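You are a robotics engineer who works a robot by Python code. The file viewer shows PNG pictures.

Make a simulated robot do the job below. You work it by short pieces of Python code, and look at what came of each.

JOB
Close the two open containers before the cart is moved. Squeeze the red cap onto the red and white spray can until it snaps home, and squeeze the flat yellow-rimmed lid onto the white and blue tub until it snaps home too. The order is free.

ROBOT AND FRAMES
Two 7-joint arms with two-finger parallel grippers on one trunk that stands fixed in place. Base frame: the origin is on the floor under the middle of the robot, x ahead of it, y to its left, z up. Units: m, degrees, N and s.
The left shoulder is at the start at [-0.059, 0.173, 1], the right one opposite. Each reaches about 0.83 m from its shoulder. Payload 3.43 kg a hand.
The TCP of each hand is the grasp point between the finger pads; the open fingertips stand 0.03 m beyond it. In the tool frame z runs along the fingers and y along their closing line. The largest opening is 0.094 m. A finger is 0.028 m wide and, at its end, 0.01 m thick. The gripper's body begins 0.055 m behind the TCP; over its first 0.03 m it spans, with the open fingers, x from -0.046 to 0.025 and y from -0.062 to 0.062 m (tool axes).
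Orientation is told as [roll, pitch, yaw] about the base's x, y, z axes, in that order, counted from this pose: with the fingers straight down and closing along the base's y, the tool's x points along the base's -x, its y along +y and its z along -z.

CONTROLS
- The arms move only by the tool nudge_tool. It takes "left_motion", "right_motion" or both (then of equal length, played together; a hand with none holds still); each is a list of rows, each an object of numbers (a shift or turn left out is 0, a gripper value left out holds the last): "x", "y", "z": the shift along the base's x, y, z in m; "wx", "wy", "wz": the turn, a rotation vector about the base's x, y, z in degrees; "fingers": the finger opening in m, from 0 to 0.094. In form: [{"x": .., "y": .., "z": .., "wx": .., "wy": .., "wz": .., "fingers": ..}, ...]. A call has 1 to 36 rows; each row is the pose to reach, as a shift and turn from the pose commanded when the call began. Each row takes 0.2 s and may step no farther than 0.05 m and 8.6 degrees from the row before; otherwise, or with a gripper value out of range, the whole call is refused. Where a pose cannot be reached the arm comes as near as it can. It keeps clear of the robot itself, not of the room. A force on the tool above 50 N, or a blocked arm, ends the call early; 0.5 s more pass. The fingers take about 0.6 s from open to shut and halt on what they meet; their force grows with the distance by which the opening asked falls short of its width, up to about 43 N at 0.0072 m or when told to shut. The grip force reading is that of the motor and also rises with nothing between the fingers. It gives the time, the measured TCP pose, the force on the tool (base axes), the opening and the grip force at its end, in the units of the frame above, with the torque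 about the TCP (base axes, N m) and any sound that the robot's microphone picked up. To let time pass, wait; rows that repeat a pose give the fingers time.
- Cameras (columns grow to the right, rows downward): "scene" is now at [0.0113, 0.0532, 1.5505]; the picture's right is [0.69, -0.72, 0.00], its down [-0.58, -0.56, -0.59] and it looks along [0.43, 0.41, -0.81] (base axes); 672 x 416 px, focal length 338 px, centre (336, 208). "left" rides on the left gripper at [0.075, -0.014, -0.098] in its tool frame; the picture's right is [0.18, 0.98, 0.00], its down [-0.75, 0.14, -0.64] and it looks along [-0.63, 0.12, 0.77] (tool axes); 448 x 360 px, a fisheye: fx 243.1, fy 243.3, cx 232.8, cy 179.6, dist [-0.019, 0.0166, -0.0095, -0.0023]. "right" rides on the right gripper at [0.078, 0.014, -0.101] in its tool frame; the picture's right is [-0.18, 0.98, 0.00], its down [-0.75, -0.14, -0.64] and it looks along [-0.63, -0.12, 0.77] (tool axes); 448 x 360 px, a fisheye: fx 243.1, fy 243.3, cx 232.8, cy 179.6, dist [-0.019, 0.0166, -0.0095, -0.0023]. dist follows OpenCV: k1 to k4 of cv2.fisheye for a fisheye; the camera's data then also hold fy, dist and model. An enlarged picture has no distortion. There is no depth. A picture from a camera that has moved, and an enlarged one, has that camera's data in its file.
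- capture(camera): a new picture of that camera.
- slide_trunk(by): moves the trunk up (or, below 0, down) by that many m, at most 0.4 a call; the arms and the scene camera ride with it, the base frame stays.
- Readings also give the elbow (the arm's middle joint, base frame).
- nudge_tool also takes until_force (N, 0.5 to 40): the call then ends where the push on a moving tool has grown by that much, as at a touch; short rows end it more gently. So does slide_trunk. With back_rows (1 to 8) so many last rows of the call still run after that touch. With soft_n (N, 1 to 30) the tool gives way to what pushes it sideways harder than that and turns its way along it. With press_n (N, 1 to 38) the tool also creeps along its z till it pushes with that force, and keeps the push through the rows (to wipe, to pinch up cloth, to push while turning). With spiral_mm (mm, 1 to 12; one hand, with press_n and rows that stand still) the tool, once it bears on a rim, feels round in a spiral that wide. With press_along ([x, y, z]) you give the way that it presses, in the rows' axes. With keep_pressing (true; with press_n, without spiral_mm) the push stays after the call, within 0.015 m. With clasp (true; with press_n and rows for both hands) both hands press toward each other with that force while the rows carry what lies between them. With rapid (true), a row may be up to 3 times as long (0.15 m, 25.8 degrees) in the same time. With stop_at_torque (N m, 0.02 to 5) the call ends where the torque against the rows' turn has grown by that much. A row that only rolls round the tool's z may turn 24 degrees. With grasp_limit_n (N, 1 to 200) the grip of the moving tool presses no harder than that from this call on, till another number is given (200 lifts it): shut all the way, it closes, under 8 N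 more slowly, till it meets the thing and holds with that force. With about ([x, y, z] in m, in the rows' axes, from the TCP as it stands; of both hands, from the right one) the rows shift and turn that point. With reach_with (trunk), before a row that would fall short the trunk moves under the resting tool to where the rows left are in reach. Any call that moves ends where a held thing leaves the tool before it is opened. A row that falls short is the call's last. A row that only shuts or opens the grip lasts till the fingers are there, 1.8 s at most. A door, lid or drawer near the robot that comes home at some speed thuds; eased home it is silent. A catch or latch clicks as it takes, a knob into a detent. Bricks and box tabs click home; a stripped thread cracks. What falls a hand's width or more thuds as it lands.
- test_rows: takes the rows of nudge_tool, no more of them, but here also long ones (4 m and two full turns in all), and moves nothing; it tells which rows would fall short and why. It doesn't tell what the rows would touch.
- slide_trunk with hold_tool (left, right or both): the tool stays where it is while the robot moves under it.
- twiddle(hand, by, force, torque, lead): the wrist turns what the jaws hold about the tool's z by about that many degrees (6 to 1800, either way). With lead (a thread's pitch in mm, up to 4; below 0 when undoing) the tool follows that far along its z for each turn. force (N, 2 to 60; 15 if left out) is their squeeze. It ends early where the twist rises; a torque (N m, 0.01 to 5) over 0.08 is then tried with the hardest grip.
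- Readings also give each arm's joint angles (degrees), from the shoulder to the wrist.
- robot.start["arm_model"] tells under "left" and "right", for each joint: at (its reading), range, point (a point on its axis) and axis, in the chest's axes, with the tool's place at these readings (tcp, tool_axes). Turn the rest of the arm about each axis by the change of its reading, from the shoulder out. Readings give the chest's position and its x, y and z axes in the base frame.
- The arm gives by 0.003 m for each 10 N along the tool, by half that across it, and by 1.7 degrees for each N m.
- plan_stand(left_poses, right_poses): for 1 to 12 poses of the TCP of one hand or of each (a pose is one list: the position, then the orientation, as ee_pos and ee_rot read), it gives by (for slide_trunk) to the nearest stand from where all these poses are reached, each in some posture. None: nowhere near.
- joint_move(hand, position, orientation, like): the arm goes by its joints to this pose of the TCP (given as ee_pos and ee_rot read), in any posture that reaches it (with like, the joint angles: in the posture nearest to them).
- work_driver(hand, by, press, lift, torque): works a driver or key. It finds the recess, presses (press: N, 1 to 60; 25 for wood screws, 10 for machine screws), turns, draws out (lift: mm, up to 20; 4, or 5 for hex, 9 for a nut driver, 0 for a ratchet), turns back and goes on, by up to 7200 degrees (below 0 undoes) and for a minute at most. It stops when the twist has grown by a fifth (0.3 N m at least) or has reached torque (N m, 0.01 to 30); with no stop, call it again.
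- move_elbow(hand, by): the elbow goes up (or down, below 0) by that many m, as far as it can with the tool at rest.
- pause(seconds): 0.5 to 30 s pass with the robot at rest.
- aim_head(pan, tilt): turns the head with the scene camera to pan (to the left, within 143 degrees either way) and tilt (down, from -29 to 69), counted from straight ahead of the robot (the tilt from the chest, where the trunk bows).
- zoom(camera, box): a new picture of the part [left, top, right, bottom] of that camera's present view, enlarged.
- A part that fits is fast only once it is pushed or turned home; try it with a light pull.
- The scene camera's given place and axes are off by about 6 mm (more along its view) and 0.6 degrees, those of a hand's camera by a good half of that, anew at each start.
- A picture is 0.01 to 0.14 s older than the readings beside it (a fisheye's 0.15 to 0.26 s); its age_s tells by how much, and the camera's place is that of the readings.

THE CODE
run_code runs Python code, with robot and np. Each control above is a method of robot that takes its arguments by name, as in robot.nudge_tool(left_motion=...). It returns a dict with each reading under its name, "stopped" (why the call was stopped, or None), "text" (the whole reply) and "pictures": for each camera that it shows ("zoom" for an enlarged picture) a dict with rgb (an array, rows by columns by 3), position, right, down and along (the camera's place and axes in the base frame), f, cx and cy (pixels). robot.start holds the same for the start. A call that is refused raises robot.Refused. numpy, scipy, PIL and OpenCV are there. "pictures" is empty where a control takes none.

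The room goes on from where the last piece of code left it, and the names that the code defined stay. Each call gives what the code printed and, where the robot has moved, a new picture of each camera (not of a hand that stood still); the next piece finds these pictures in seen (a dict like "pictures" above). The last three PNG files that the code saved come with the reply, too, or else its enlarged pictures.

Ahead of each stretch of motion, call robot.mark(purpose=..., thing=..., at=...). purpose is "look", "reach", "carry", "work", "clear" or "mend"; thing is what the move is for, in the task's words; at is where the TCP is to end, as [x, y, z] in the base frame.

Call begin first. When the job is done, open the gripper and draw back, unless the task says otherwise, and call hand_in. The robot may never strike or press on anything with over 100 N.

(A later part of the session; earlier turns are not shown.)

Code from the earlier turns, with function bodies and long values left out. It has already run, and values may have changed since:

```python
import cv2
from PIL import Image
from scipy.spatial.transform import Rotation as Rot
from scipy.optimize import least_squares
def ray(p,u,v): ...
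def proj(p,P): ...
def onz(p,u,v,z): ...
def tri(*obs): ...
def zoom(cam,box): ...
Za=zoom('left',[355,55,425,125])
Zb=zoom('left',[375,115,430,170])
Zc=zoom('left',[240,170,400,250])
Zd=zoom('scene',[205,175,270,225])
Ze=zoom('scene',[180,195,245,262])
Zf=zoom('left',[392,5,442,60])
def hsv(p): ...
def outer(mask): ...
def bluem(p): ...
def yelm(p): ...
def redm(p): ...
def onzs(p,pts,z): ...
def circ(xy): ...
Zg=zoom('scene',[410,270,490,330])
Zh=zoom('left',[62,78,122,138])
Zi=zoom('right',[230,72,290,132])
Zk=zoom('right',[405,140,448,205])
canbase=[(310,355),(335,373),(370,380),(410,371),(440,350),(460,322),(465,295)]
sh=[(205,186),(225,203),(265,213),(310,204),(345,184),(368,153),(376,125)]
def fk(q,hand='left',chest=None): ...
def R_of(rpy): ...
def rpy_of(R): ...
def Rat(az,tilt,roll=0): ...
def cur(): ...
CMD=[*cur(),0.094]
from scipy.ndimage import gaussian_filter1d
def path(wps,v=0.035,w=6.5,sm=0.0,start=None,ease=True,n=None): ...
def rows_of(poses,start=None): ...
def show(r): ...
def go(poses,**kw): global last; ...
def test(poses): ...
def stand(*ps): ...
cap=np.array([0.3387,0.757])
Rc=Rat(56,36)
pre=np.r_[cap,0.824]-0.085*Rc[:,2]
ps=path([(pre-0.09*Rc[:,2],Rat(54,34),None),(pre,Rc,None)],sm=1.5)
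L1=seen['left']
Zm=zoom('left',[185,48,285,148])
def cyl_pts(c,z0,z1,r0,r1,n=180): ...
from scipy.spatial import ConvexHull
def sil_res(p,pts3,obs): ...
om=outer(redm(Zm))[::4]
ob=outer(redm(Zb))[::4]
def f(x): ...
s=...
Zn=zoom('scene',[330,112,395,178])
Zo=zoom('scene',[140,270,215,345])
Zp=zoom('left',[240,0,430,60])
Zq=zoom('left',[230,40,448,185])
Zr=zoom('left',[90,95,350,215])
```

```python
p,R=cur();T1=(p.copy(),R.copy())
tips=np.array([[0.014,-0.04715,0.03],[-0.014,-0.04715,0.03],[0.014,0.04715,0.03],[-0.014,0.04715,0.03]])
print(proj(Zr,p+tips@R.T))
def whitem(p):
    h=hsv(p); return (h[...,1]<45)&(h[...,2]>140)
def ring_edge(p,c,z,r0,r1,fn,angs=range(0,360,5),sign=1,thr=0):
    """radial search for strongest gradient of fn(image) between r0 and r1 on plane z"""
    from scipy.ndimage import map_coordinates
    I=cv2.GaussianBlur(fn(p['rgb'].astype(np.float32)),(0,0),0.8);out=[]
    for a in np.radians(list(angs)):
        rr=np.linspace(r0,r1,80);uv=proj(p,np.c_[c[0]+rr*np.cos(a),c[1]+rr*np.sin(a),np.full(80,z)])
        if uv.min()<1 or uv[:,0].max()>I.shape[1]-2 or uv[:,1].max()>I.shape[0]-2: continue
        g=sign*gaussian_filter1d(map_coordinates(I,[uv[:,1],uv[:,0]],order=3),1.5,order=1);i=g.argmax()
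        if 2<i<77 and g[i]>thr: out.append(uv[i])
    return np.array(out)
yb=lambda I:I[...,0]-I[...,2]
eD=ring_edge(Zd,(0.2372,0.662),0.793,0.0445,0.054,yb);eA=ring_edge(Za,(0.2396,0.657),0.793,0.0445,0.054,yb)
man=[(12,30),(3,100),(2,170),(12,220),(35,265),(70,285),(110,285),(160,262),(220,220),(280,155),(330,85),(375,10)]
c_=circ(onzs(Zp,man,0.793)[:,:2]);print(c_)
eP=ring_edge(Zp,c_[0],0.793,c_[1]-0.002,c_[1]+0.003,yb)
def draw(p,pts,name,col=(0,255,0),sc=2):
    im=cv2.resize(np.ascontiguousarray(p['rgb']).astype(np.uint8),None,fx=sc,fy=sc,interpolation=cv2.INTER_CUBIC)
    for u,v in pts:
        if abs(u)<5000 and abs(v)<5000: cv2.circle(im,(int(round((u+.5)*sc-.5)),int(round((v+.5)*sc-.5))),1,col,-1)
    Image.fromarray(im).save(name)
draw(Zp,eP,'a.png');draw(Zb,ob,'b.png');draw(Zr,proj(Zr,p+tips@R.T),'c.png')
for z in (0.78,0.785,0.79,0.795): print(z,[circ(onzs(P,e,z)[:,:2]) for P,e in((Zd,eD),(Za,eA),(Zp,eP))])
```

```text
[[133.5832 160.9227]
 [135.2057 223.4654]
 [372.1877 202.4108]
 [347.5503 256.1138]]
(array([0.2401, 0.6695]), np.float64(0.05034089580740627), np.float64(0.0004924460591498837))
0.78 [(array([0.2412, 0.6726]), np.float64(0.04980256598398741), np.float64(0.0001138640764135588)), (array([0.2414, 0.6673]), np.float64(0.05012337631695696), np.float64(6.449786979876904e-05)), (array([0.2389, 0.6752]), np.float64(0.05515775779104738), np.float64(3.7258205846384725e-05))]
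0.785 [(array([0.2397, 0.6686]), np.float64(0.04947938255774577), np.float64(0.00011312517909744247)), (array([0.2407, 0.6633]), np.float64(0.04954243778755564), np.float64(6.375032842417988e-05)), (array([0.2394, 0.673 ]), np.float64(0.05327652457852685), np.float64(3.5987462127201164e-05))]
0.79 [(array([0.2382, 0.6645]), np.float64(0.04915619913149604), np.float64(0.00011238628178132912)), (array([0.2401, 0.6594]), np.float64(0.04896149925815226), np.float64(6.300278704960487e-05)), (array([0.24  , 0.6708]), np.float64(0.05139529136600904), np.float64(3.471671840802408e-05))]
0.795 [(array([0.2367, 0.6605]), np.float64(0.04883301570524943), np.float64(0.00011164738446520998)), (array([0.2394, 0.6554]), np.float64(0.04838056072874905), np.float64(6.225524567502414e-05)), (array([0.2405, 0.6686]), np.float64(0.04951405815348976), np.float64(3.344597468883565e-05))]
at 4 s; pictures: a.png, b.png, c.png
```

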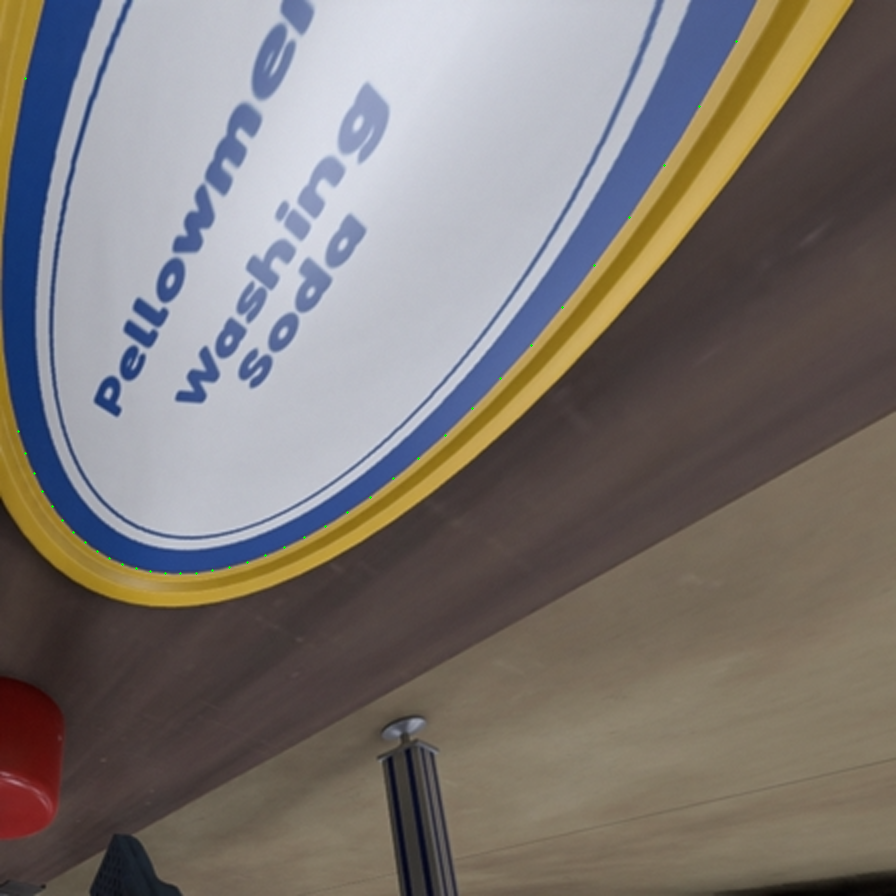

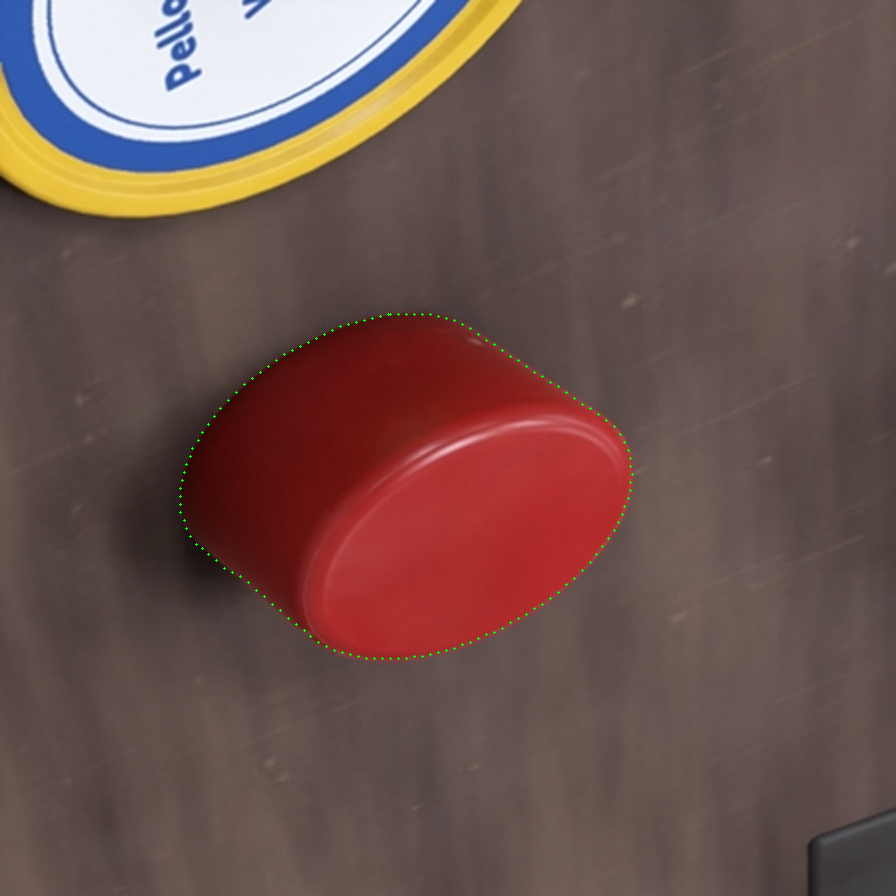

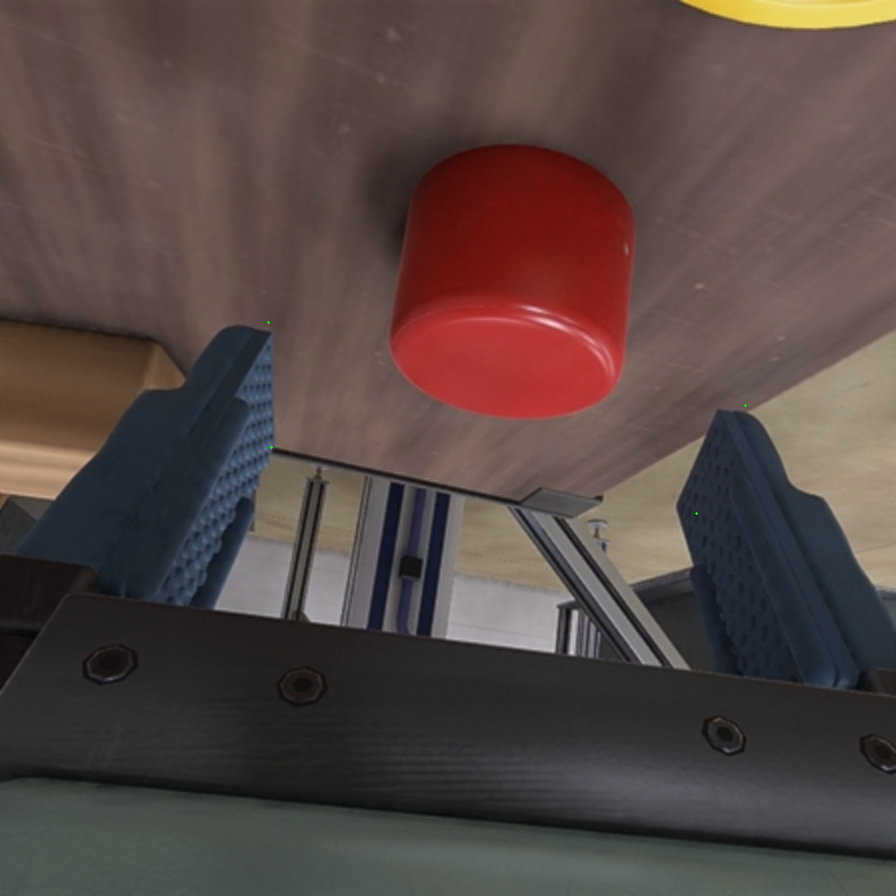

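```python
def corr(p,c):
    A=np.stack([p['right'],p['down'],p['along']],1);U,_,Vt=np.linalg.svd(A);A=U@Vt
    q={k:v for k,v in p.items()}
    q['position']=p['position']+A@c[:3];B=A@Rot.from_rotvec(c[3:6]).as_matrix()
    q['right'],q['down'],q['along']=B.T
    if len(c)>6:
        q['f']=p['f']*(1+c[6])
        if 'fy' in p:q['fy']=p['fy']*(1+c[6])
    return q
def onzs(p,pts,z):
    pts=np.asarray(pts,float)
    if p.get('model')=='fisheye': return np.array([onz(p,u,v,z) for u,v in pts])
    d=np.outer((pts[:,0]-p['cx'])/p['f'],p['right'])+np.outer((pts[:,1]-p['cy'])/p['f'],p['down'])+p['along']
    return p['position']+d*((z-p['position'][2])/d[:,2])[:,None]
def cres(p,pts,c,z,r): return (np.linalg.norm(onzs(p,pts,z)[:,:2]-c,axis=1)-r)*1000
def nrm(r,k=6): return r*np.sqrt(min(1,k/len(r)))
def pres(p,uv,X):
    return (proj(p,X)[0]-uv)*((X-p['position'])@p['along'])/p['f']*1000
class BA:
    def __init__(s): s.v={};s.pr={};s.t=[]
    def var(s,n,x,sd=None):
        s.v[n]=np.atleast_1d(np.array(x,float))
        if sd is not None: s.pr[n]=(s.v[n].copy(),np.array(sd,float))
    def solve(s,verbose=True):
        ks=list(s.v);ix=np.cumsum([0]+[len(s.v[k]) for k in ks])
        un=lambda x:{k:x[ix[i]:ix[i+1]] for i,k in enumerate(ks)}
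        def F(x):
            V=un(x);return np.concatenate([np.ravel(f(V)) for n,f in s.t]+[(V[k]-m)/sd for k,(m,sd) in s.pr.items()])
        r=least_squares(F,np.concatenate([s.v[k] for k in ks]),x_scale=0.001,loss='soft_l1',f_scale=2,diff_step=None,max_nfev=40)
        s.v=un(r.x);sd=un(np.sqrt(np.diag(np.linalg.pinv(r.jac.T@r.jac))))
        if verbose:
            for k in ks: print(k,s.v[k],'+-',sd[k])
            print({n:round(float(np.sqrt((np.ravel(f(s.v))**2).sum())),1) for n,f in s.t},r.cost)
B=BA()
B.var('S',np.zeros(7),[.005,.005,.009,.008,.008,.008,.005]);B.var('L',np.zeros(7),[.003,.003,.005,.005,.005,.005,.005]);B.var('R',np.zeros(7),[.003,.003,.005,.005,.005,.005,.005])
B.var('zt',0.785);B.var('lid',[0.24,0.667,0.793,0.049]);B.var('cap',[0.342,0.77,0.045,0.033,0.032]);B.var('p1',[0.39,0.107]);B.var('p2',[0.428,0.0955])
B.var('tub',[0.604,0.518,0.889,0.056,0.0505]);B.var('can',[0.1205,0.58,0.945,0.0335]);B.var('edge',[0.425,np.radians(135)])
C=lambda P,k,V:corr(P,V[k])
for n,P,k,e in(('lidS',Zd,'S',eD),('lidL0',Za,'L',eA),('lidL1',Zp,'L',eP)):
    B.t.append((n,lambda V,P=P,k=k,e=e:nrm(cres(C(P,k,V),e,V['lid'][:2],V['lid'][2],V['lid'][3]))/0.3))
for n,P,e in(('cap0',Zb,ob[::4]),('cap1',Zm,om[::4])):
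    B.t.append((n,lambda V,P=P,e=e:nrm(sil_res(C(P,'L',V),cyl_pts(V['cap'][:2],V['zt'][0],V['zt'][0]+V['cap'][2],V['cap'][3],V['cap'][4],90),e))/0.4))
for pn,obs in(('p1',((208,151),(353,245),(386,197))),('p2',((298,97),(342,325),(352,335)))):
    for P,k,uv in zip((Zg,Zh,Zi),'SLR',obs):
        B.t.append((pn+k,lambda V,P=P,k=k,uv=uv,pn=pn:pres(C(P,k,V),np.array(uv),np.r_[V[pn],V['zt']])/0.7))
rimN=[(209,138),(218,104),(250,73),(290,58),(330,54),(380,62),(420,84),(445,112),(453,140),(444,172),(415,201),(375,216),(335,220),(290,214),(250,198),(220,170)]
baseN=[(232,338),(260,360),(290,371),(320,375),(355,371),(385,358),(408,336)]
rimK=[(275,375),(280,350),(300,320),(340,283),(390,249),(440,225),(285,397),(310,408),(350,411),(400,405),(440,394)]
baseK=[(95,205),(100,178),(120,147),(160,113),(210,83),(260,62),(300,54)]
for n,P,k,e in(('rimS',Zn,'S',rimN),('rimR',Zk,'R',rimK)): B.t.append((n,lambda V,P=P,k=k,e=e:nrm(cres(C(P,k,V),e,V['tub'][:2],V['tub'][2],V['tub'][3]))/0.8))
for n,P,k,e in(('baseS',Zn,'S',baseN),('baseR',Zk,'R',baseK),('baseL',Zc,'L',[(35,190),(45,173),(75,162),(105,167),(118,179)])): B.t.append((n,lambda V,P=P,k=k,e=e:nrm(cres(C(P,k,V),e,V['tub'][:2],V['zt'][0],V['tub'][4]))/1.2))
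B.t.append(('canbase',lambda V:nrm(cres(C(Ze,'S',V),canbase,V['can'][:2],V['zt'][0],V['can'][3]))/0.8))
B.t.append(('nozS',lambda V:pres(C(Ze,'S',V),np.array([256,83]),V['can'][:3])/1.0))
B.t.append(('nozL',lambda V:pres(C(Zf,'L',V),np.array([198,356]),V['can'][:3])/1.5))
def eres(P,pts,V):
    q=onzs(P,pts,V['zt'][0]);d=np.linalg.norm(q-P['position'],axis=1)**2/(P['position'][2]-q[:,2])
    return (q[:,:2]@[np.cos(V['edge'][1]),np.sin(V['edge'][1])]-V['edge'][0])/(0.0005+0.002*d)
for n,P,k,e in(('e0',Zf,'L',[(188,15),(174,280),(163,440)]),('e0b',Za,'L',[(447,180),(432,440)]),('e1',Zp,'L',[(447,205),(200,352),(90,418)]),('eS',Zo,'S',[(305,0),(257,172)])):
    B.t.append((n,lambda V,P=P,k=k,e=e:eres(C(P,k,V),e,V)))
B.solve()
Lc=corr(Zr,B.v['L'])
print(proj(Lc,T1[0]+tips@T1[1].T))
```

```text
S [ 0.      0.0003 -0.0002 -0.0012 -0.0062  0.0049  0.0008] +- [0.0033 0.0029 0.0044 0.0031 0.0034 0.0029 0.0044]
L [ 0.0061  0.0003 -0.0091  0.0005 -0.0011 -0.0039 -0.0052] +- [0.002  0.002  0.002  0.0029 0.0027 0.0027 0.0032]
R [ 0.0012  0.0009 -0.0057  0.0007  0.0005  0.0036 -0.0002] +- [0.0024 0.0023 0.0031 0.0038 0.004  0.0029 0.0046]
zt [0.7924] +- [0.0025]
lid [0.2315 0.6621 0.7985 0.0488] +- [0.0013 0.0019 0.0026 0.0002]
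cap [0.3302 0.7608 0.0431 0.0326 0.0315] +- [0.0016 0.0025 0.0006 0.0004 0.0003]
p1 [0.3844 0.1092] +- [0.0017 0.0023]
p2 [0.4223 0.098 ] +- [0.0018 0.0024]
tub [0.591  0.5162 0.8967 0.0552 0.05  ] +- [0.0022 0.0026 0.0025 0.0004 0.001 ]
can [0.1148 0.5754 0.9526 0.0332] +- [0.0012 0.0024 0.0028 0.0008]
edge [0.4227 2.3751] +- [0.0043 0.0073]
{'lidS': 0.6, 'lidL0': 0.6, 'lidL1': 0.6, 'cap0': 1.5, 'cap1': 1.3, 'p1S': 0.1, 'p1L': 0.3, 'p1R': 0.4, 'p2S': 0.4, 'p2L': 0.4, 'p2R': 0.3, 'rimS': 1.6, 'rimR': 1.2, 'baseS': 1.4, 'baseR': 2.1, 'baseL': 2.1, 'canbase': 0.8, 'nozS': 0.4, 'nozL': 0.6, 'e0': 0.8, 'e0b': 2.5, 'e1': 10.5, 'eS': 0.8} 42.24273145974547
[[127.2501 167.2347]
 [129.4023 225.227 ]
 [350.9264 206.4211]
 [329.7295 256.6148]]
at 4 s; pictures: none, as the robot has not moved
```

```python
Zs=zoom('left',[120,100,180,160]);Zt=zoom('left',[275,125,335,185])
for P,k,e in((Zf,'L',[(188,15),(174,280),(163,440)]),(Za,'L',[(447,180),(432,440)]),(Zp,'L',[(447,205),(200,352),(90,418)]),(Zq,'L',[(447,123),(250,229),(45,345)]),(Zo,'S',[(305,0),(257,172)])):
    q=onzs(corr(P,B.v[k]),e,B.v['zt'][0]);print(q[:,:2].tolist(),q[:,:2]@[np.cos(B.v['edge'][1]),np.sin(B.v['edge'][1])])
```

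```text
[[-0.06049152426222798, 0.5472266833938503], [0.03747407415920964, 0.6492405022716281], [0.14197838835244453, 0.7545286172871836]] [0.4231 0.4233 0.4211]
[[0.17118893817970657, 0.7815030548787524], [0.29908692381965746, 0.9119265920059119]] [0.4188 0.4171]
[[0.1203013048658678, 0.7269384059733885], [0.172395431683309, 0.7939736447047174], [0.25288609677013557, 0.8992088022932176]] [0.4176 0.4265 0.4416]
[[0.1394124614029445, 0.7479639689746359], [0.18756095496147013, 0.7928536170218495], [0.3739633564900831, 0.9830148129437807]] [0.4184 0.4148 0.4125]
[[-0.00860924833686465, 0.6020797316974883], [-0.06363277703822429, 0.5458814819870175]] [0.4238 0.4245]
at 4 s; pictures: 035_zoom.png, 036_zoom.png
```

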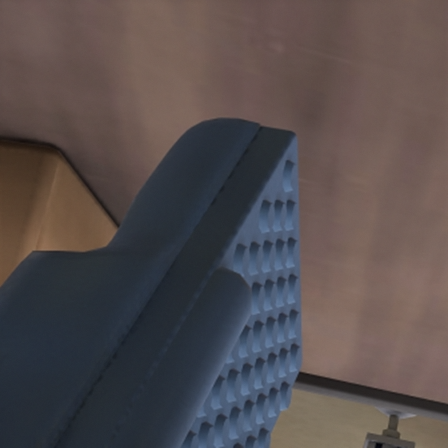

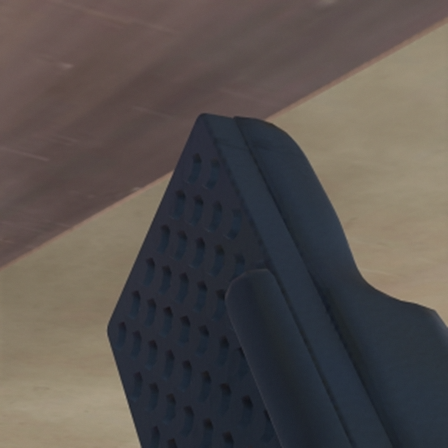

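```python
B.t=[t for t in B.t if t[0]!='e1']
B.t.append(('e1',lambda V:eres(C(Zq,'L',V),[(447,123),(250,229),(45,345)],V)))
B.var('tip',[0.014,0.04715,0.03],[0.001,0.0004,0.001])
def tipres(V):
    a,b,c=V['tip'];X=T1[0]+np.array([[a,-b,c],[-a,-b,c],[a,b,c],[-a,b,c]])@T1[1].T
    return np.concatenate([pres(C(P,'L',V),np.array(uv),x) for P,uv,x in zip((Zs,Zs,Zt,Zt),((296,133),(302,370),(202,113),(107,329)),X)])/0.4
B.t.append(('tips',tipres))
B.solve()
```

```text
S [ 0.0014  0.0007 -0.0024  0.0001 -0.0041  0.0079  0.0001] +- [0.0031 0.0027 0.0041 0.003  0.0032 0.0023 0.0044]
L [ 0.0022  0.0011 -0.0098 -0.0022  0.0002  0.0004 -0.0046] +- [0.0004 0.0008 0.0012 0.0026 0.0019 0.0018 0.0029]
R [-0.0009  0.0021 -0.0059 -0.0003 -0.0018  0.007  -0.0003] +- [0.0018 0.002  0.003  0.0037 0.0037 0.0025 0.0046]
zt [0.7923] +- [0.0014]
lid [0.2342 0.6608 0.7998 0.0489] +- [0.0006 0.0011 0.0013 0.0002]
cap [0.3341 0.7612 0.0437 0.0328 0.0318] +- [0.0008 0.0017 0.0006 0.0003 0.0003]
p1 [0.386  0.1065] +- [0.0015 0.0012]
p2 [0.4239 0.0951] +- [0.0016 0.0013]
tub [0.595  0.5141 0.8971 0.0555 0.05  ] +- [0.0019 0.0014 0.0015 0.0004 0.001 ]
can [0.117  0.5749 0.9531 0.0331] +- [0.0008 0.0017 0.0019 0.0008]
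edge [0.4286 2.3584] +- [0.0035 0.0054]
tip [0.0137 0.0473 0.03  ] +- [0.0002 0.0003 0.0009]
{'lidS': 0.9, 'lidL0': 0.9, 'lidL1': 0.5, 'cap0': 1.7, 'cap1': 1.5, 'p1S': 0.0, 'p1L': 0.4, 'p1R': 0.3, 'p2S': 0.4, 'p2L': 0.3, 'p2R': 0.2, 'rimS': 1.6, 'rimR': 1.2, 'baseS': 1.5, 'baseR': 2.1, 'baseL': 2.1, 'canbase': 1.0, 'nozS': 0.4, 'nozL': 1.2, 'e0': 1.3, 'e0b': 0.5, 'eS': 0.4, 'e1': 1.6, 'tips': 1.0} 19.81864504764129
at 4 s; pictures: none, as the robot has not moved
```

```python
cap=B.v['cap'][:2].copy();can=B.v['can'][:2].copy();zt=float(B.v['zt'][0])
g=np.r_[cap,0.831]
robot.mark(purpose='reach',thing='red cap',at=g.tolist())
r=go(path([(g,Rc,0.086)],v=0.02))
T2=cur()
Zu=zoom('left',[140,85,320,245])
ou=outer(redm(Zu))
draw(Zu,proj(corr(Zu,B.v['L']),cyl_pts(cap,zt,zt+B.v['cap'][2],*B.v['cap'][3:],90)),'a.png')
```

```text
stopped None; time_s 5.2; left_ee_pos [0.3344, 0.7612, 0.8314]; left_ee_rot [-0.1, -35.8, 56.0]; left_ft_force [0.0, 0.1, 0.0]; left_torque [0.0, -0.01, -0.01]; left_finger_gap 0.0869; left_grasp_force 0.1; left_joint angles [47.2, 44.6, -15.0, 52.3, 12.4, 27.0, -7.4]; left_elbow [0.1213, 0.4189, 1.1008]; left joints allow a turn about the tool's z of [200.0, -200.0]; trunk travel left (down, up) [-0.277, 0.058]; chest position [-0.0876, 0.0006, 1.0031]; head pan, tilt [43.9, 53.8];
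at 5 s; pictures: scene, left, a.png
```

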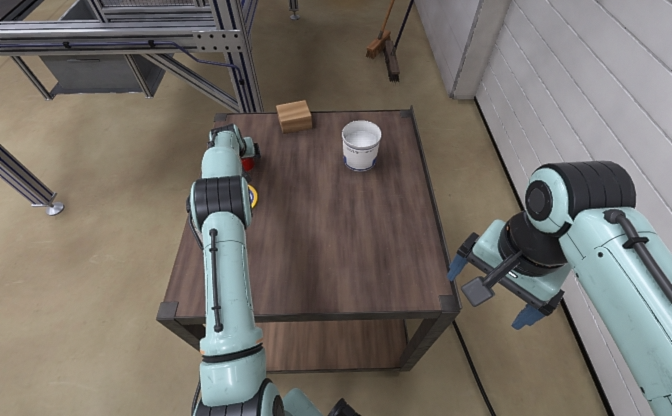

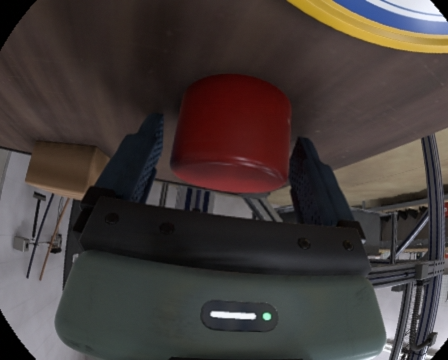

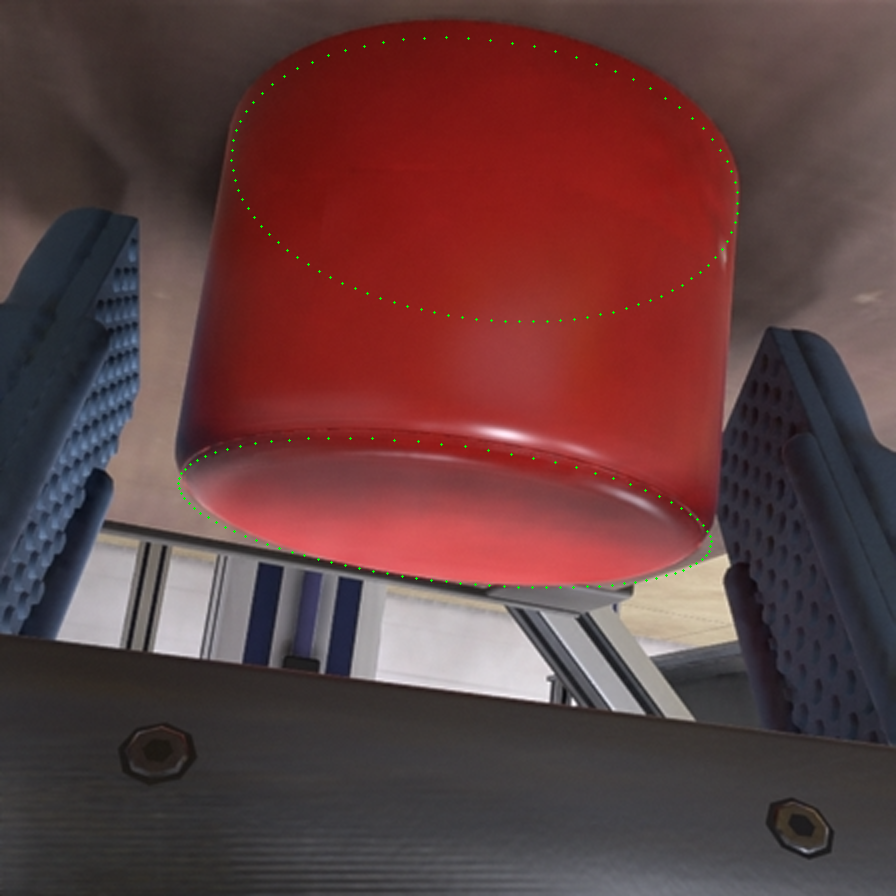

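```python
def cap_pts(c,z0,h,r0,r1,rr=0.003,n=90):
    P=[cyl_pts(c,z0,z0+h-rr,r0,r1,n)]
    for a in (30,60,90):
        a=np.radians(a);P.append(cyl_pts(c,z0,z0+h-rr+rr*np.sin(a),r0,r1-rr+rr*np.cos(a),n)[n:])
    return np.concatenate(P)
ouM=(np.array([(450,19),(380,25),(300,52),(250,88),(226,140),(205,275),(190,370),(176,450),(195,495),(250,532),(330,561),(430,580),(530,587),(620,581),(690,553),(718,505),(728,360),(739,190),(715,125),(650,72),(560,33)])+.5)/2-.5
B.t=[t for t in B.t if not t[0].startswith('cap')]
for n,P,e in(('cap0',Zb,ob[::4]),('cap1',Zm,om[::4]),('cap2',Zu,ouM)):
    B.t.append((n,lambda V,P=P,e=e:nrm(sil_res(C(P,'L',V),cap_pts(V['cap'][:2],V['zt'][0],*V['cap'][2:]),e))/0.4))
B.solve()
r=go([(CMD[0],CMD[1],0.0)],grasp_limit_n=32)
Zv=zoom('left',[140,75,320,245]);T3=cur()
```

```text
S [ 0.0008 -0.0002 -0.0046 -0.0023 -0.0039  0.0117  0.0009] +- [0.0031 0.0027 0.0042 0.003  0.0032 0.0022 0.0044]
L [ 0.0026  0.0024 -0.0105  0.0036 -0.002   0.0024 -0.0042] +- [0.0004 0.0008 0.0011 0.0023 0.0017 0.0017 0.003 ]
R [-0.0019  0.0008 -0.0072  0.0008 -0.0037  0.0085 -0.0002] +- [0.0019 0.002  0.003  0.0037 0.0039 0.0025 0.0046]
zt [0.7918] +- [0.0011]
lid [0.2332 0.66   0.8011 0.0489] +- [0.0005 0.001  0.0013 0.0002]
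cap [0.3337 0.7606 0.0453 0.0329 0.0322] +- [0.0007 0.0012 0.0005 0.0003 0.0003]
p1 [0.3839 0.1054] +- [0.0014 0.0012]
p2 [0.4217 0.094 ] +- [0.0015 0.0012]
tub [0.5941 0.5129 0.8965 0.0554 0.0503] +- [0.0017 0.0013 0.0013 0.0004 0.001 ]
can [0.1162 0.5762 0.953  0.0333] +- [0.0007 0.0015 0.0018 0.0008]
edge [0.4339 2.3528] +- [0.0033 0.0052]
tip [0.0137 0.0474 0.0295] +- [0.0002 0.0003 0.0009]
{'lidS': 0.9, 'lidL0': 1.0, 'lidL1': 1.0, 'p1S': 0.2, 'p1L': 0.2, 'p1R': 0.3, 'p2S': 0.5, 'p2L': 0.3, 'p2R': 0.2, 'rimS': 1.8, 'rimR': 1.3, 'baseS': 1.5, 'baseR': 2.1, 'baseL': 2.5, 'canbase': 0.9, 'nozS': 0.7, 'nozL': 1.0, 'e0': 1.1, 'e0b': 0.4, 'eS': 0.1, 'e1': 1.5, 'tips': 0.9, 'cap0': 2.0, 'cap1': 1.9, 'cap2': 3.3} 29.35709300073148
stopped None; time_s 6.7; left_ee_pos [0.335, 0.7621, 0.8316]; left_ee_rot [-0.1, -35.9, 56.0]; left_ft_force [-1.0, -0.7, -0.4]; left_mean force [-0.05, -0.15, 0.09]; left_torque [0.01, 0.04, 0.02]; left_finger_gap 0.0682; left_grasp_force 25.6; left_joint angles [47.1, 44.5, -15.1, 52.5, 12.4, 26.9, -7.4]; left_elbow [0.1237, 0.4231, 1.1005]; left joints allow a turn about the tool's z of [200.0, -200.0]; trunk travel left (down, up) [-0.277, 0.058]; chest position [-0.0876, 0.0005, 1.0031]; head pan, tilt [43.9, 53.8];
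at 7 s; pictures: scene, left, 041_zoom.png
```

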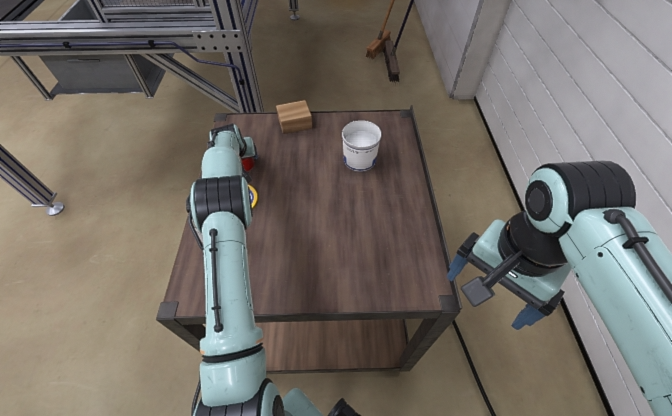

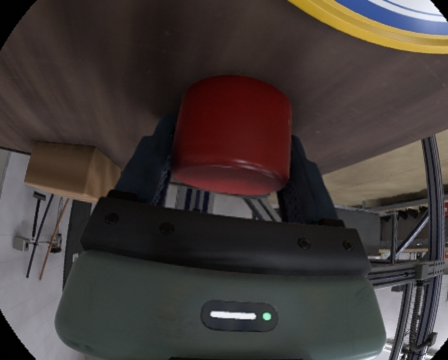

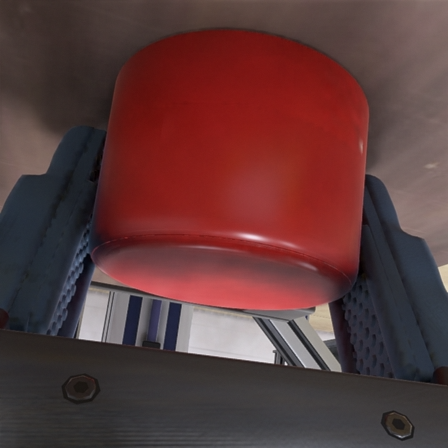

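```python
can=B.v['can'][:2].copy();zt=float(B.v['zt'][0])
robot.mark(purpose='carry',thing='red cap',at=[*map(float,can),0.955])
ps=path([((0.330,0.757,0.92),None,None),((0.27,0.705,1.025),None,None),(np.r_[can+[0.001,0.001],1.018],Rat(62,36),None)],sm=1.2)
test(ps)
r=go(ps)
T4=cur();Zw=zoom('left',[140,75,320,245]);Zx=zoom('left',[170,0,310,110])
```

```text
14 every row is in reach
stopped None; time_s 10.0; left_ee_pos [0.1185, 0.5778, 1.0167]; left_ee_rot [0.3, -35.9, 61.6]; left_ft_force [0.5, 0.2, -0.1]; left_torque [-0.02, 0.01, 0.02]; left_finger_gap 0.0682; left_grasp_force 26.6; left_joint angles [41.8, -19.6, -18.0, 120.5, -17.2, 21.2, 9.9]; left_elbow [-0.0776, 0.2422, 1.3177]; left joints allow a turn about the tool's z of [230.0, -230.0]; trunk travel left (down, up) [-0.277, 0.058]; chest position [-0.0875, 0.0006, 1.0031]; head pan, tilt [43.9, 53.8];
at 10 s; pictures: scene, left, 045_zoom.png, 046_zoom.png
```

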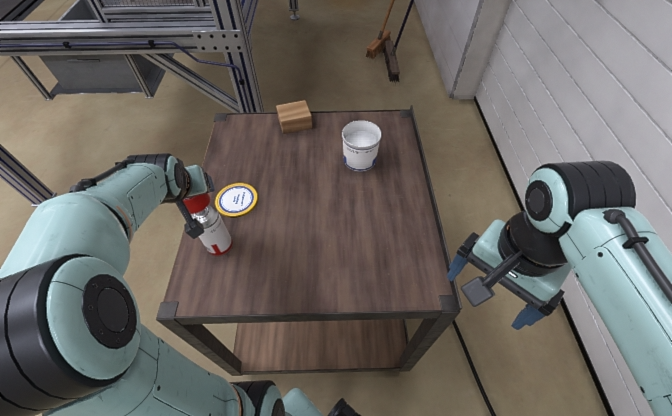

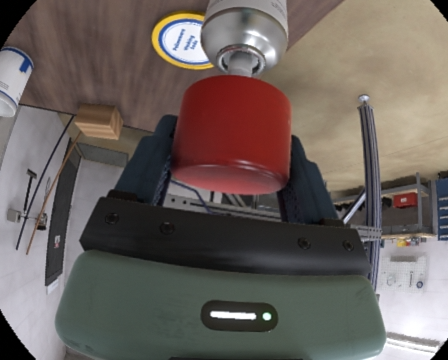

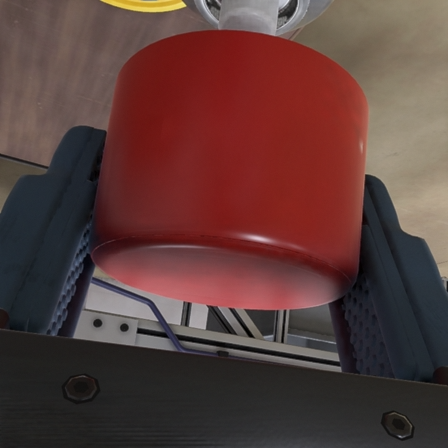

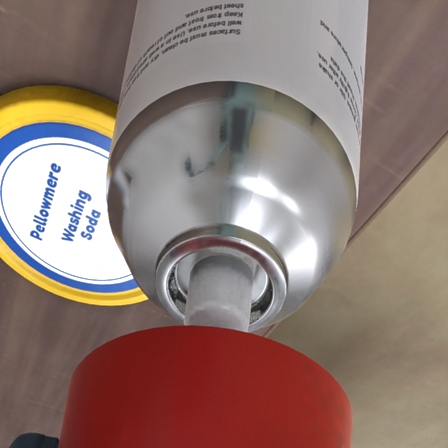

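```python
Zy=zoom('scene',[170,180,245,262]);Zz=zoom('left',[145,5,225,80]);Zaa=zoom('left',[0,40,45,125])
lab=[(110,165),(118,142),(135,117),(160,96),(190,84),(220,81),(255,85),(290,98),(320,120),(343,149),(356,182)]
labS=sh
for z in (0.912,0.916,0.92,0.924):
    print(z,circ(onzs(corr(Zx,B.v['L']),lab,z)[:,:2]),circ(onzs(corr(Ze,B.v['S']),labS,z)[:,:2]))
def tilt_cap(x,h=0.0453,r0=0.0329,r1=0.0322):
    P=cap_pts((0,0),0,h,r0,r1);return Rot.from_rotvec([x[3],x[4],0]).apply(P)+x[:3]
def good_out(P):
    o=outer(redm(P));return o[(o[:,1]<200)|((o[:,1]>290)&(o[:,0]>190)&(o[:,0]<310))][::4]
ow=good_out(Zw)
s=least_squares(lambda x:sil_res(corr(Zw,B.v['L']),tilt_cap(x),ow),[0.117,0.577,0.977,0,0],loss='soft_l1',f_scale=0.2,x_scale=0.001);print(s.x,np.degrees(s.x[3:]),np.std(s.fun))
print('from grasp',T4[0]+T4[1]@T3[1].T@(np.r_[B.v['cap'][:2],zt]-T3[0]))
```

```text
0.912 (array([0.1187, 0.5799]), np.float64(0.03370703254331403), np.float64(0.00024395042798623786)) (array([0.1174, 0.5808]), np.float64(0.03262618134144195), np.float64(0.00018215475088197866))
0.916 (array([0.1172, 0.5765]), np.float64(0.032771063362029666), np.float64(0.0002371764682180031)) (array([0.1167, 0.5775]), np.float64(0.032422998532933234), np.float64(0.00018102036394653236))
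0.92 (array([0.1158, 0.5732]), np.float64(0.03183509418074959), np.float64(0.00023040250844974674)) (array([0.116 , 0.5742]), np.float64(0.03221981572441514), np.float64(0.00017988597701106988))
0.924 (array([0.1144, 0.5698]), np.float64(0.030899124999475083), np.float64(0.0002236285486814757)) (array([0.1154, 0.5709]), np.float64(0.03201663291590397), np.float64(0.00017875159007562006))
[ 0.1163  0.5763  0.978  -0.0142  0.011 ] [-0.8113  0.6309] 0.2417620820623534
from grasp [0.1172 0.5763 0.9769]
at 10 s; pictures: 048_zoom.png, 049_zoom.png, 050_zoom.png
```

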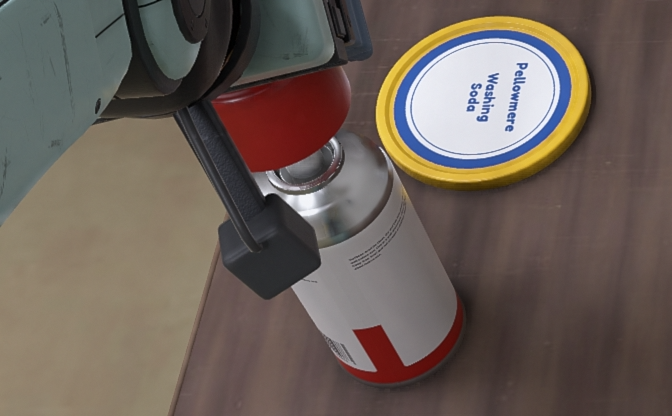

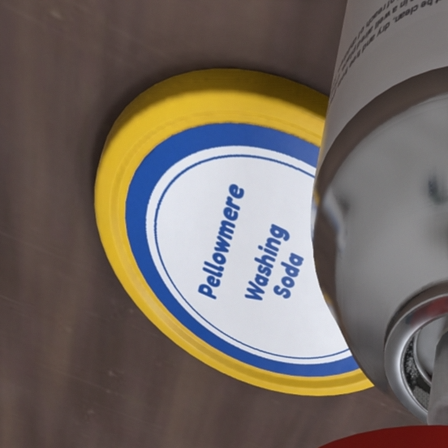

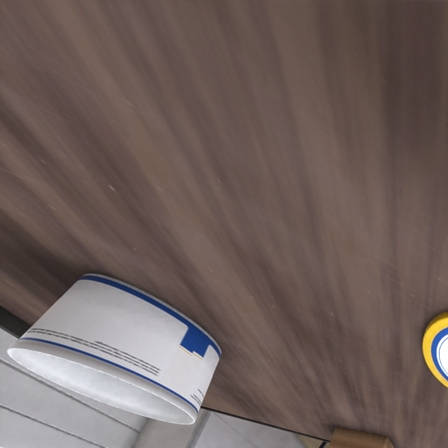

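```python
r=go(path([((0.1182,0.5782,0.970),None,None)],v=0.016))
T5=cur();Zab=zoom('left',[160,10,320,130]);Zac=zoom('scene',[170,180,245,262])
```

```text
stopped None; time_s 11.6; left_ee_pos [0.1175, 0.5786, 0.9702]; left_ee_rot [0.3, -35.9, 61.6]; left_ft_force [-0.9, 0.2, -1.2]; left_torque [0.02, 0.0, 0.03]; left_finger_gap 0.0682; left_grasp_force 25.7; left_joint angles [41.7, -14.5, -20.5, 125.1, -17.0, 11.4, 9.8]; left_elbow [-0.0581, 0.2621, 1.3122]; left joints allow a turn about the tool's z of [230.0, -240.0]; trunk travel left (down, up) [-0.277, 0.058]; chest position [-0.0876, 0.0005, 1.0031]; head pan, tilt [43.9, 53.8];
at 12 s; pictures: scene, left, 052_zoom.png, 053_zoom.png
```

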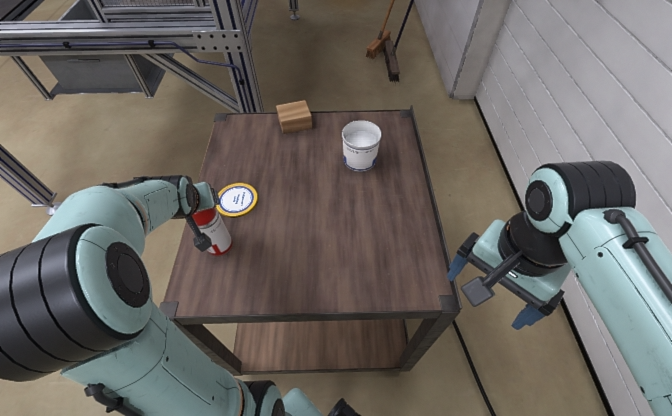

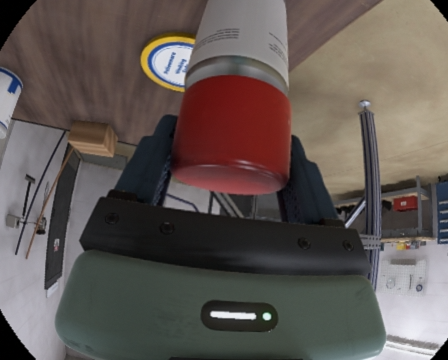

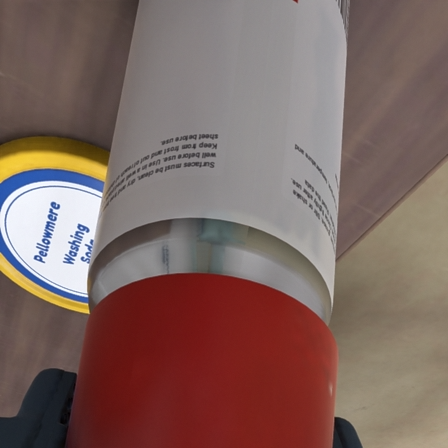

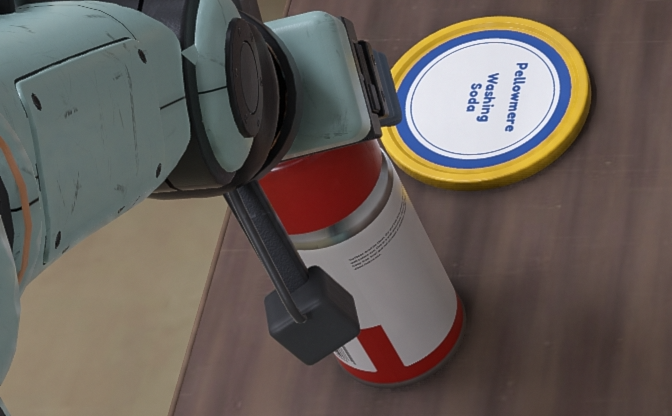

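```python
lab2=[(90,265),(105,246),(130,230),(160,220),(190,217),(220,219),(250,226),(280,240),(305,258),(322,277),(332,300)]
o=outer(redm(Zab));cb=o[(o[:,1]<322)&(o[:,0]>95)&(o[:,0]<330)]
for z in (0.912,0.914,0.916,0.918):
    print(z,circ(onzs(corr(Zx,B.v['L']),lab,z)[:,:2]),circ(onzs(corr(Zab,B.v['L']),lab2,z)[:,:2]))
cbS=[(290,235),(310,233),(335,223),(355,208),(372,188),(381,165)]
for z in (0.928,0.930,0.932): print(z,circ(onzs(corr(Zab,B.v['L']),cb,z)[:,:2]),circ(onzs(corr(Zac,B.v['S']),cbS,z)[:,:2]))
# vertical-side tangents
def tang(P,pts,r,c0):
    o=P['position'][:2];d=np.array([ray(P,u,v)[1][:2] for u,v in pts]);d/=np.linalg.norm(d,axis=1)[:,None]
    s=least_squares(lambda c:np.abs(d[:,0]*(c-o)[1]-d[:,1]*(c-o)[0])-r,c0,x_scale=0.001,gtol=1e-14);return s.x,s.fun
print(tang(corr(Zab,B.v['L']),[(139,0),(119,100),(101,200),(349,10),(344,100),(338,210)],0.033,can))
print(tang(corr(Zab,B.v['L']),[(86,325),(78,365),(337,350),(335,410)],0.0328,can))
```

```text
0.912 (array([0.1187, 0.5799]), np.float64(0.03370703254331403), np.float64(0.00024395042798623786)) (array([0.1215, 0.5828]), np.float64(0.03530605152837298), np.float64(0.00017183299382893136))
0.914 (array([0.1179, 0.5782]), np.float64(0.03323904795267885), np.float64(0.00024056344810209895)) (array([0.1204, 0.5803]), np.float64(0.03457325108947645), np.float64(0.00016826648645006182))
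0.916 (array([0.1172, 0.5765]), np.float64(0.032771063362029666), np.float64(0.0002371764682180031)) (array([0.1193, 0.5777]), np.float64(0.033840450650579265), np.float64(0.00016469997907122362))
0.918 (array([0.1165, 0.5749]), np.float64(0.03230307877139079), np.float64(0.00023378948833386784)) (array([0.1181, 0.5751]), np.float64(0.033107650211688086), np.float64(0.00016113347169234986))
0.928 (array([0.1185, 0.5812]), np.float64(0.034221373628273405), np.float64(9.22582281024303e-05)) (array([0.1149, 0.5817]), np.float64(0.03411473558503338), np.float64(0.0002496805876766319))
0.93 (array([0.1173, 0.5782]), np.float64(0.03336966403034118), np.float64(8.996208361634425e-05)) (array([0.1146, 0.58  ]), np.float64(0.034005795373104566), np.float64(0.00024888327074987086))
0.932 (array([0.116 , 0.5751]), np.float64(0.0325179544324182), np.float64(8.766593913025121e-05)) (array([0.1143, 0.5783]), np.float64(0.033896855161189635), np.float64(0.0002480859538229308))
(array([0.1172, 0.5741]), array([-0.0002,  0.0002,  0.    ,  0.0002, -0.    , -0.0002]))
(array([0.1159, 0.5751]), array([-0.0001,  0.0001, -0.0001,  0.0001]))
at 12 s; pictures: none, as the robot has not moved
```

```python
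p0=CMD[0]+[0.0013,-0.0009,0]
ps=[(p0+[0,0,-dz],CMD[1],CMD[2]) for dz in np.arange(0.002,0.0221,0.002)]
r=go(ps,until_force=6)
print(r['text'])
Zad=zoom('left',[160,10,320,130])
```

```text
stopped stopped in row 7 (left hand): the force on the tool changed by as much as was asked; the commanded pose now lies on the row's line, as far along as the tool got; time_s 13.4; left_ee_pos [0.1203, 0.5766, 0.9632]; left_ee_rot [0.2, -35.9, 61.6]; left_ft_force [-0.4, -1.0, -0.2]; left_torque [-0.01, -0.02, 0.0]; left_finger_gap 0.0682; left_grasp_force 25.6; left_joint angles [42.5, -13.7, -19.8, 125.8, -17.3, 9.8, 10.5]; left_elbow [-0.0547, 0.2633, 1.3123]; left joints allow a turn about the tool's z of [230.0, -240.0]; trunk travel left (down, up) [-0.277, 0.058]; chest position [-0.0877, 0.0004, 1.0031]; head pan, tilt [43.9, 53.8]; stopped in row 7 (left hand) the force on the tool changed by as much as was asked; the commanded pose now lies on the row's line, as far along as the tool got; 
time_s: 13.4
left_ee_pos: [0.1203, 0.5766, 0.9632]
left_ee_rot: [0.2, -35.9, 61.6]
left_ft_force: [-0.4, -1.0, -0.2]
left_torque: [-0.01, -0.02, 0.0]
left_finger_gap: 0.0682
left_grasp_force: 25.6
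left_joint angles: [42.5, -13.7, -19.8, 125.8, -17.3, 9.8, 10.5]
left_elbow: [-0.0547, 0.2633, 1.3123]
right_ee_pos: [0.2957, 0.0278, 1.1027]
right_ee_rot: [0.1, 0.0, 0.0]
right_ft_force: [-0.1, 0.7, -0.1]
right_torque: [-0.01, -0.02, 0.03]
right_finger_gap: 0.0943
right_grasp_force: 0.0
right_joint angles: [-43.4, 18.9, 2.6, 83.4, -20.8, 86.7, 47.3]
right_elbow: [0.087, -0.1841, 1.293]
left joints allow a turn about the tool's z of: [230.0, -240.0]
trunk travel left (down, up): [-0.277, 0.058]
chest position: [-0.0877, 0.0004, 1.0031]
chest axes: [[0.9893, 0.0, -0.1456], [0.0, 1.0, 0.0002], [0.1456, -0.0002, 0.9893]]
head pan, tilt: [43.9, 53.8]
stopped in row 7 (left hand): the force on the tool changed by as much as was asked; the commanded pose now lies on the row's line, as far along as the tool got
at 13 s; pictures: scene, left, 056_zoom.png
```

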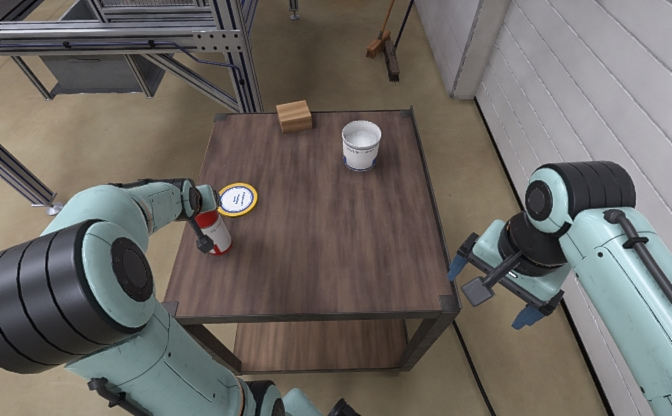

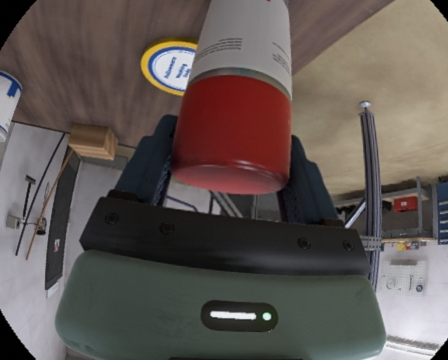

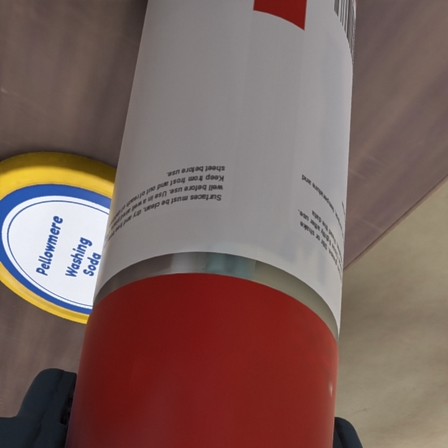

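```python
T6=cur()
def row_edges(P,v,u0,u1):
    I=cv2.GaussianBlur(P['rgb'].astype(np.float32),(0,0),0.9)[v]
    g=np.linalg.norm(np.gradient(I,axis=0),axis=1);i=u0+g[u0:u1].argmax()
    return (i+0.5*(g[i-1]-g[i+1])/(g[i-1]-2*g[i]+g[i+1]),v)
pc=[row_edges(Zad,v,u-7,u+7) for u,v in((146,10),(128,100),(113,170),(355,70),(351,140),(346,230))]
pk=[row_edges(Zad,v,u-7,u+7) for u,v in((85,332),(78,365),(337,360),(335,410))]
print(pc,pk)
a=tang(corr(Zad,B.v['L']),pc,0.033,can);b=tang(corr(Zad,B.v['L']),pk,0.0328,can);print(a,b,(a[0]-b[0])@CMD[1][:2,1])
Zae=zoom('scene',[170,180,245,262])
```

```text
[(np.float64(145.76450110971928), 10), (np.float64(129.20515251159668), 100), (np.float64(116.1040171533823), 170), (np.float64(352.2211837619543), 70), (np.float64(349.03006201051176), 140), (np.float64(344.60586327314377), 230)] [(np.float64(84.70198979973793), 332), (np.float64(78.9587974846363), 365), (np.float64(336.83914294838905), 360), (np.float64(333.77941885590553), 410)]
(array([0.1164, 0.575 ]), array([-0., -0.,  0.,  0.,  0., -0.])) (array([0.1166, 0.5744]), array([ 0.    , -0.    ,  0.0001, -0.0001])) 0.0005183692741178371
at 13 s; pictures: 058_zoom.png
```

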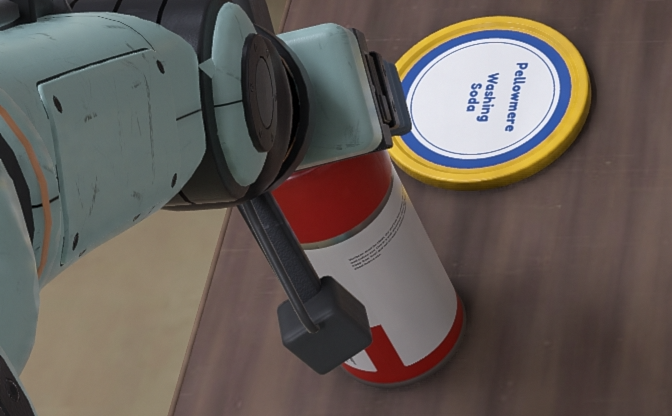

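```python
robot.mark(purpose='work',thing='red cap',at=[0.120,0.577,0.957])
r=go([tuple(CMD)]*7,press_n=30,press_along=[0,0,-1])
print([l for l in r['text'].split('\n') if not l.startswith(('left_','right_','chest'))])
Zaf=zoom('left',[160,10,320,130]);Zag=zoom('scene',[170,180,245,262])
```

```text
stopped None; time_s 15.3; left_ee_pos [0.1195, 0.5769, 0.9534]; left_ee_rot [0.1, -36.6, 61.6]; left_ft_force [-0.6, -2.0, 22.2]; left_mean force [-1.17, -1.52, 19.93]; left_torque [-0.24, 0.08, 0.05]; left_finger_gap 0.0681; left_grasp_force 27.0; left_joint angles [42.2, -12.3, -20.6, 126.6, -17.1, 7.1, 10.3]; left_elbow [-0.047, 0.2716, 1.3104]; left joints allow a turn about the tool's z of [240.0, -240.0]; trunk travel left (down, up) [-0.277, 0.058]; chest position [-0.0901, -0.0024, 1.0041]; head pan, tilt [43.9, 53.8]; heard snap; 
['time_s: 15.3', "left joints allow a turn about the tool's z of: [240.0, -240.0]", 'trunk travel left (down, up): [-0.277, 0.058]', 'head pan, tilt: [43.9, 53.8]', 'heard: snap']
at 15 s; pictures: scene, left, 060_zoom.png, 061_zoom.png
```

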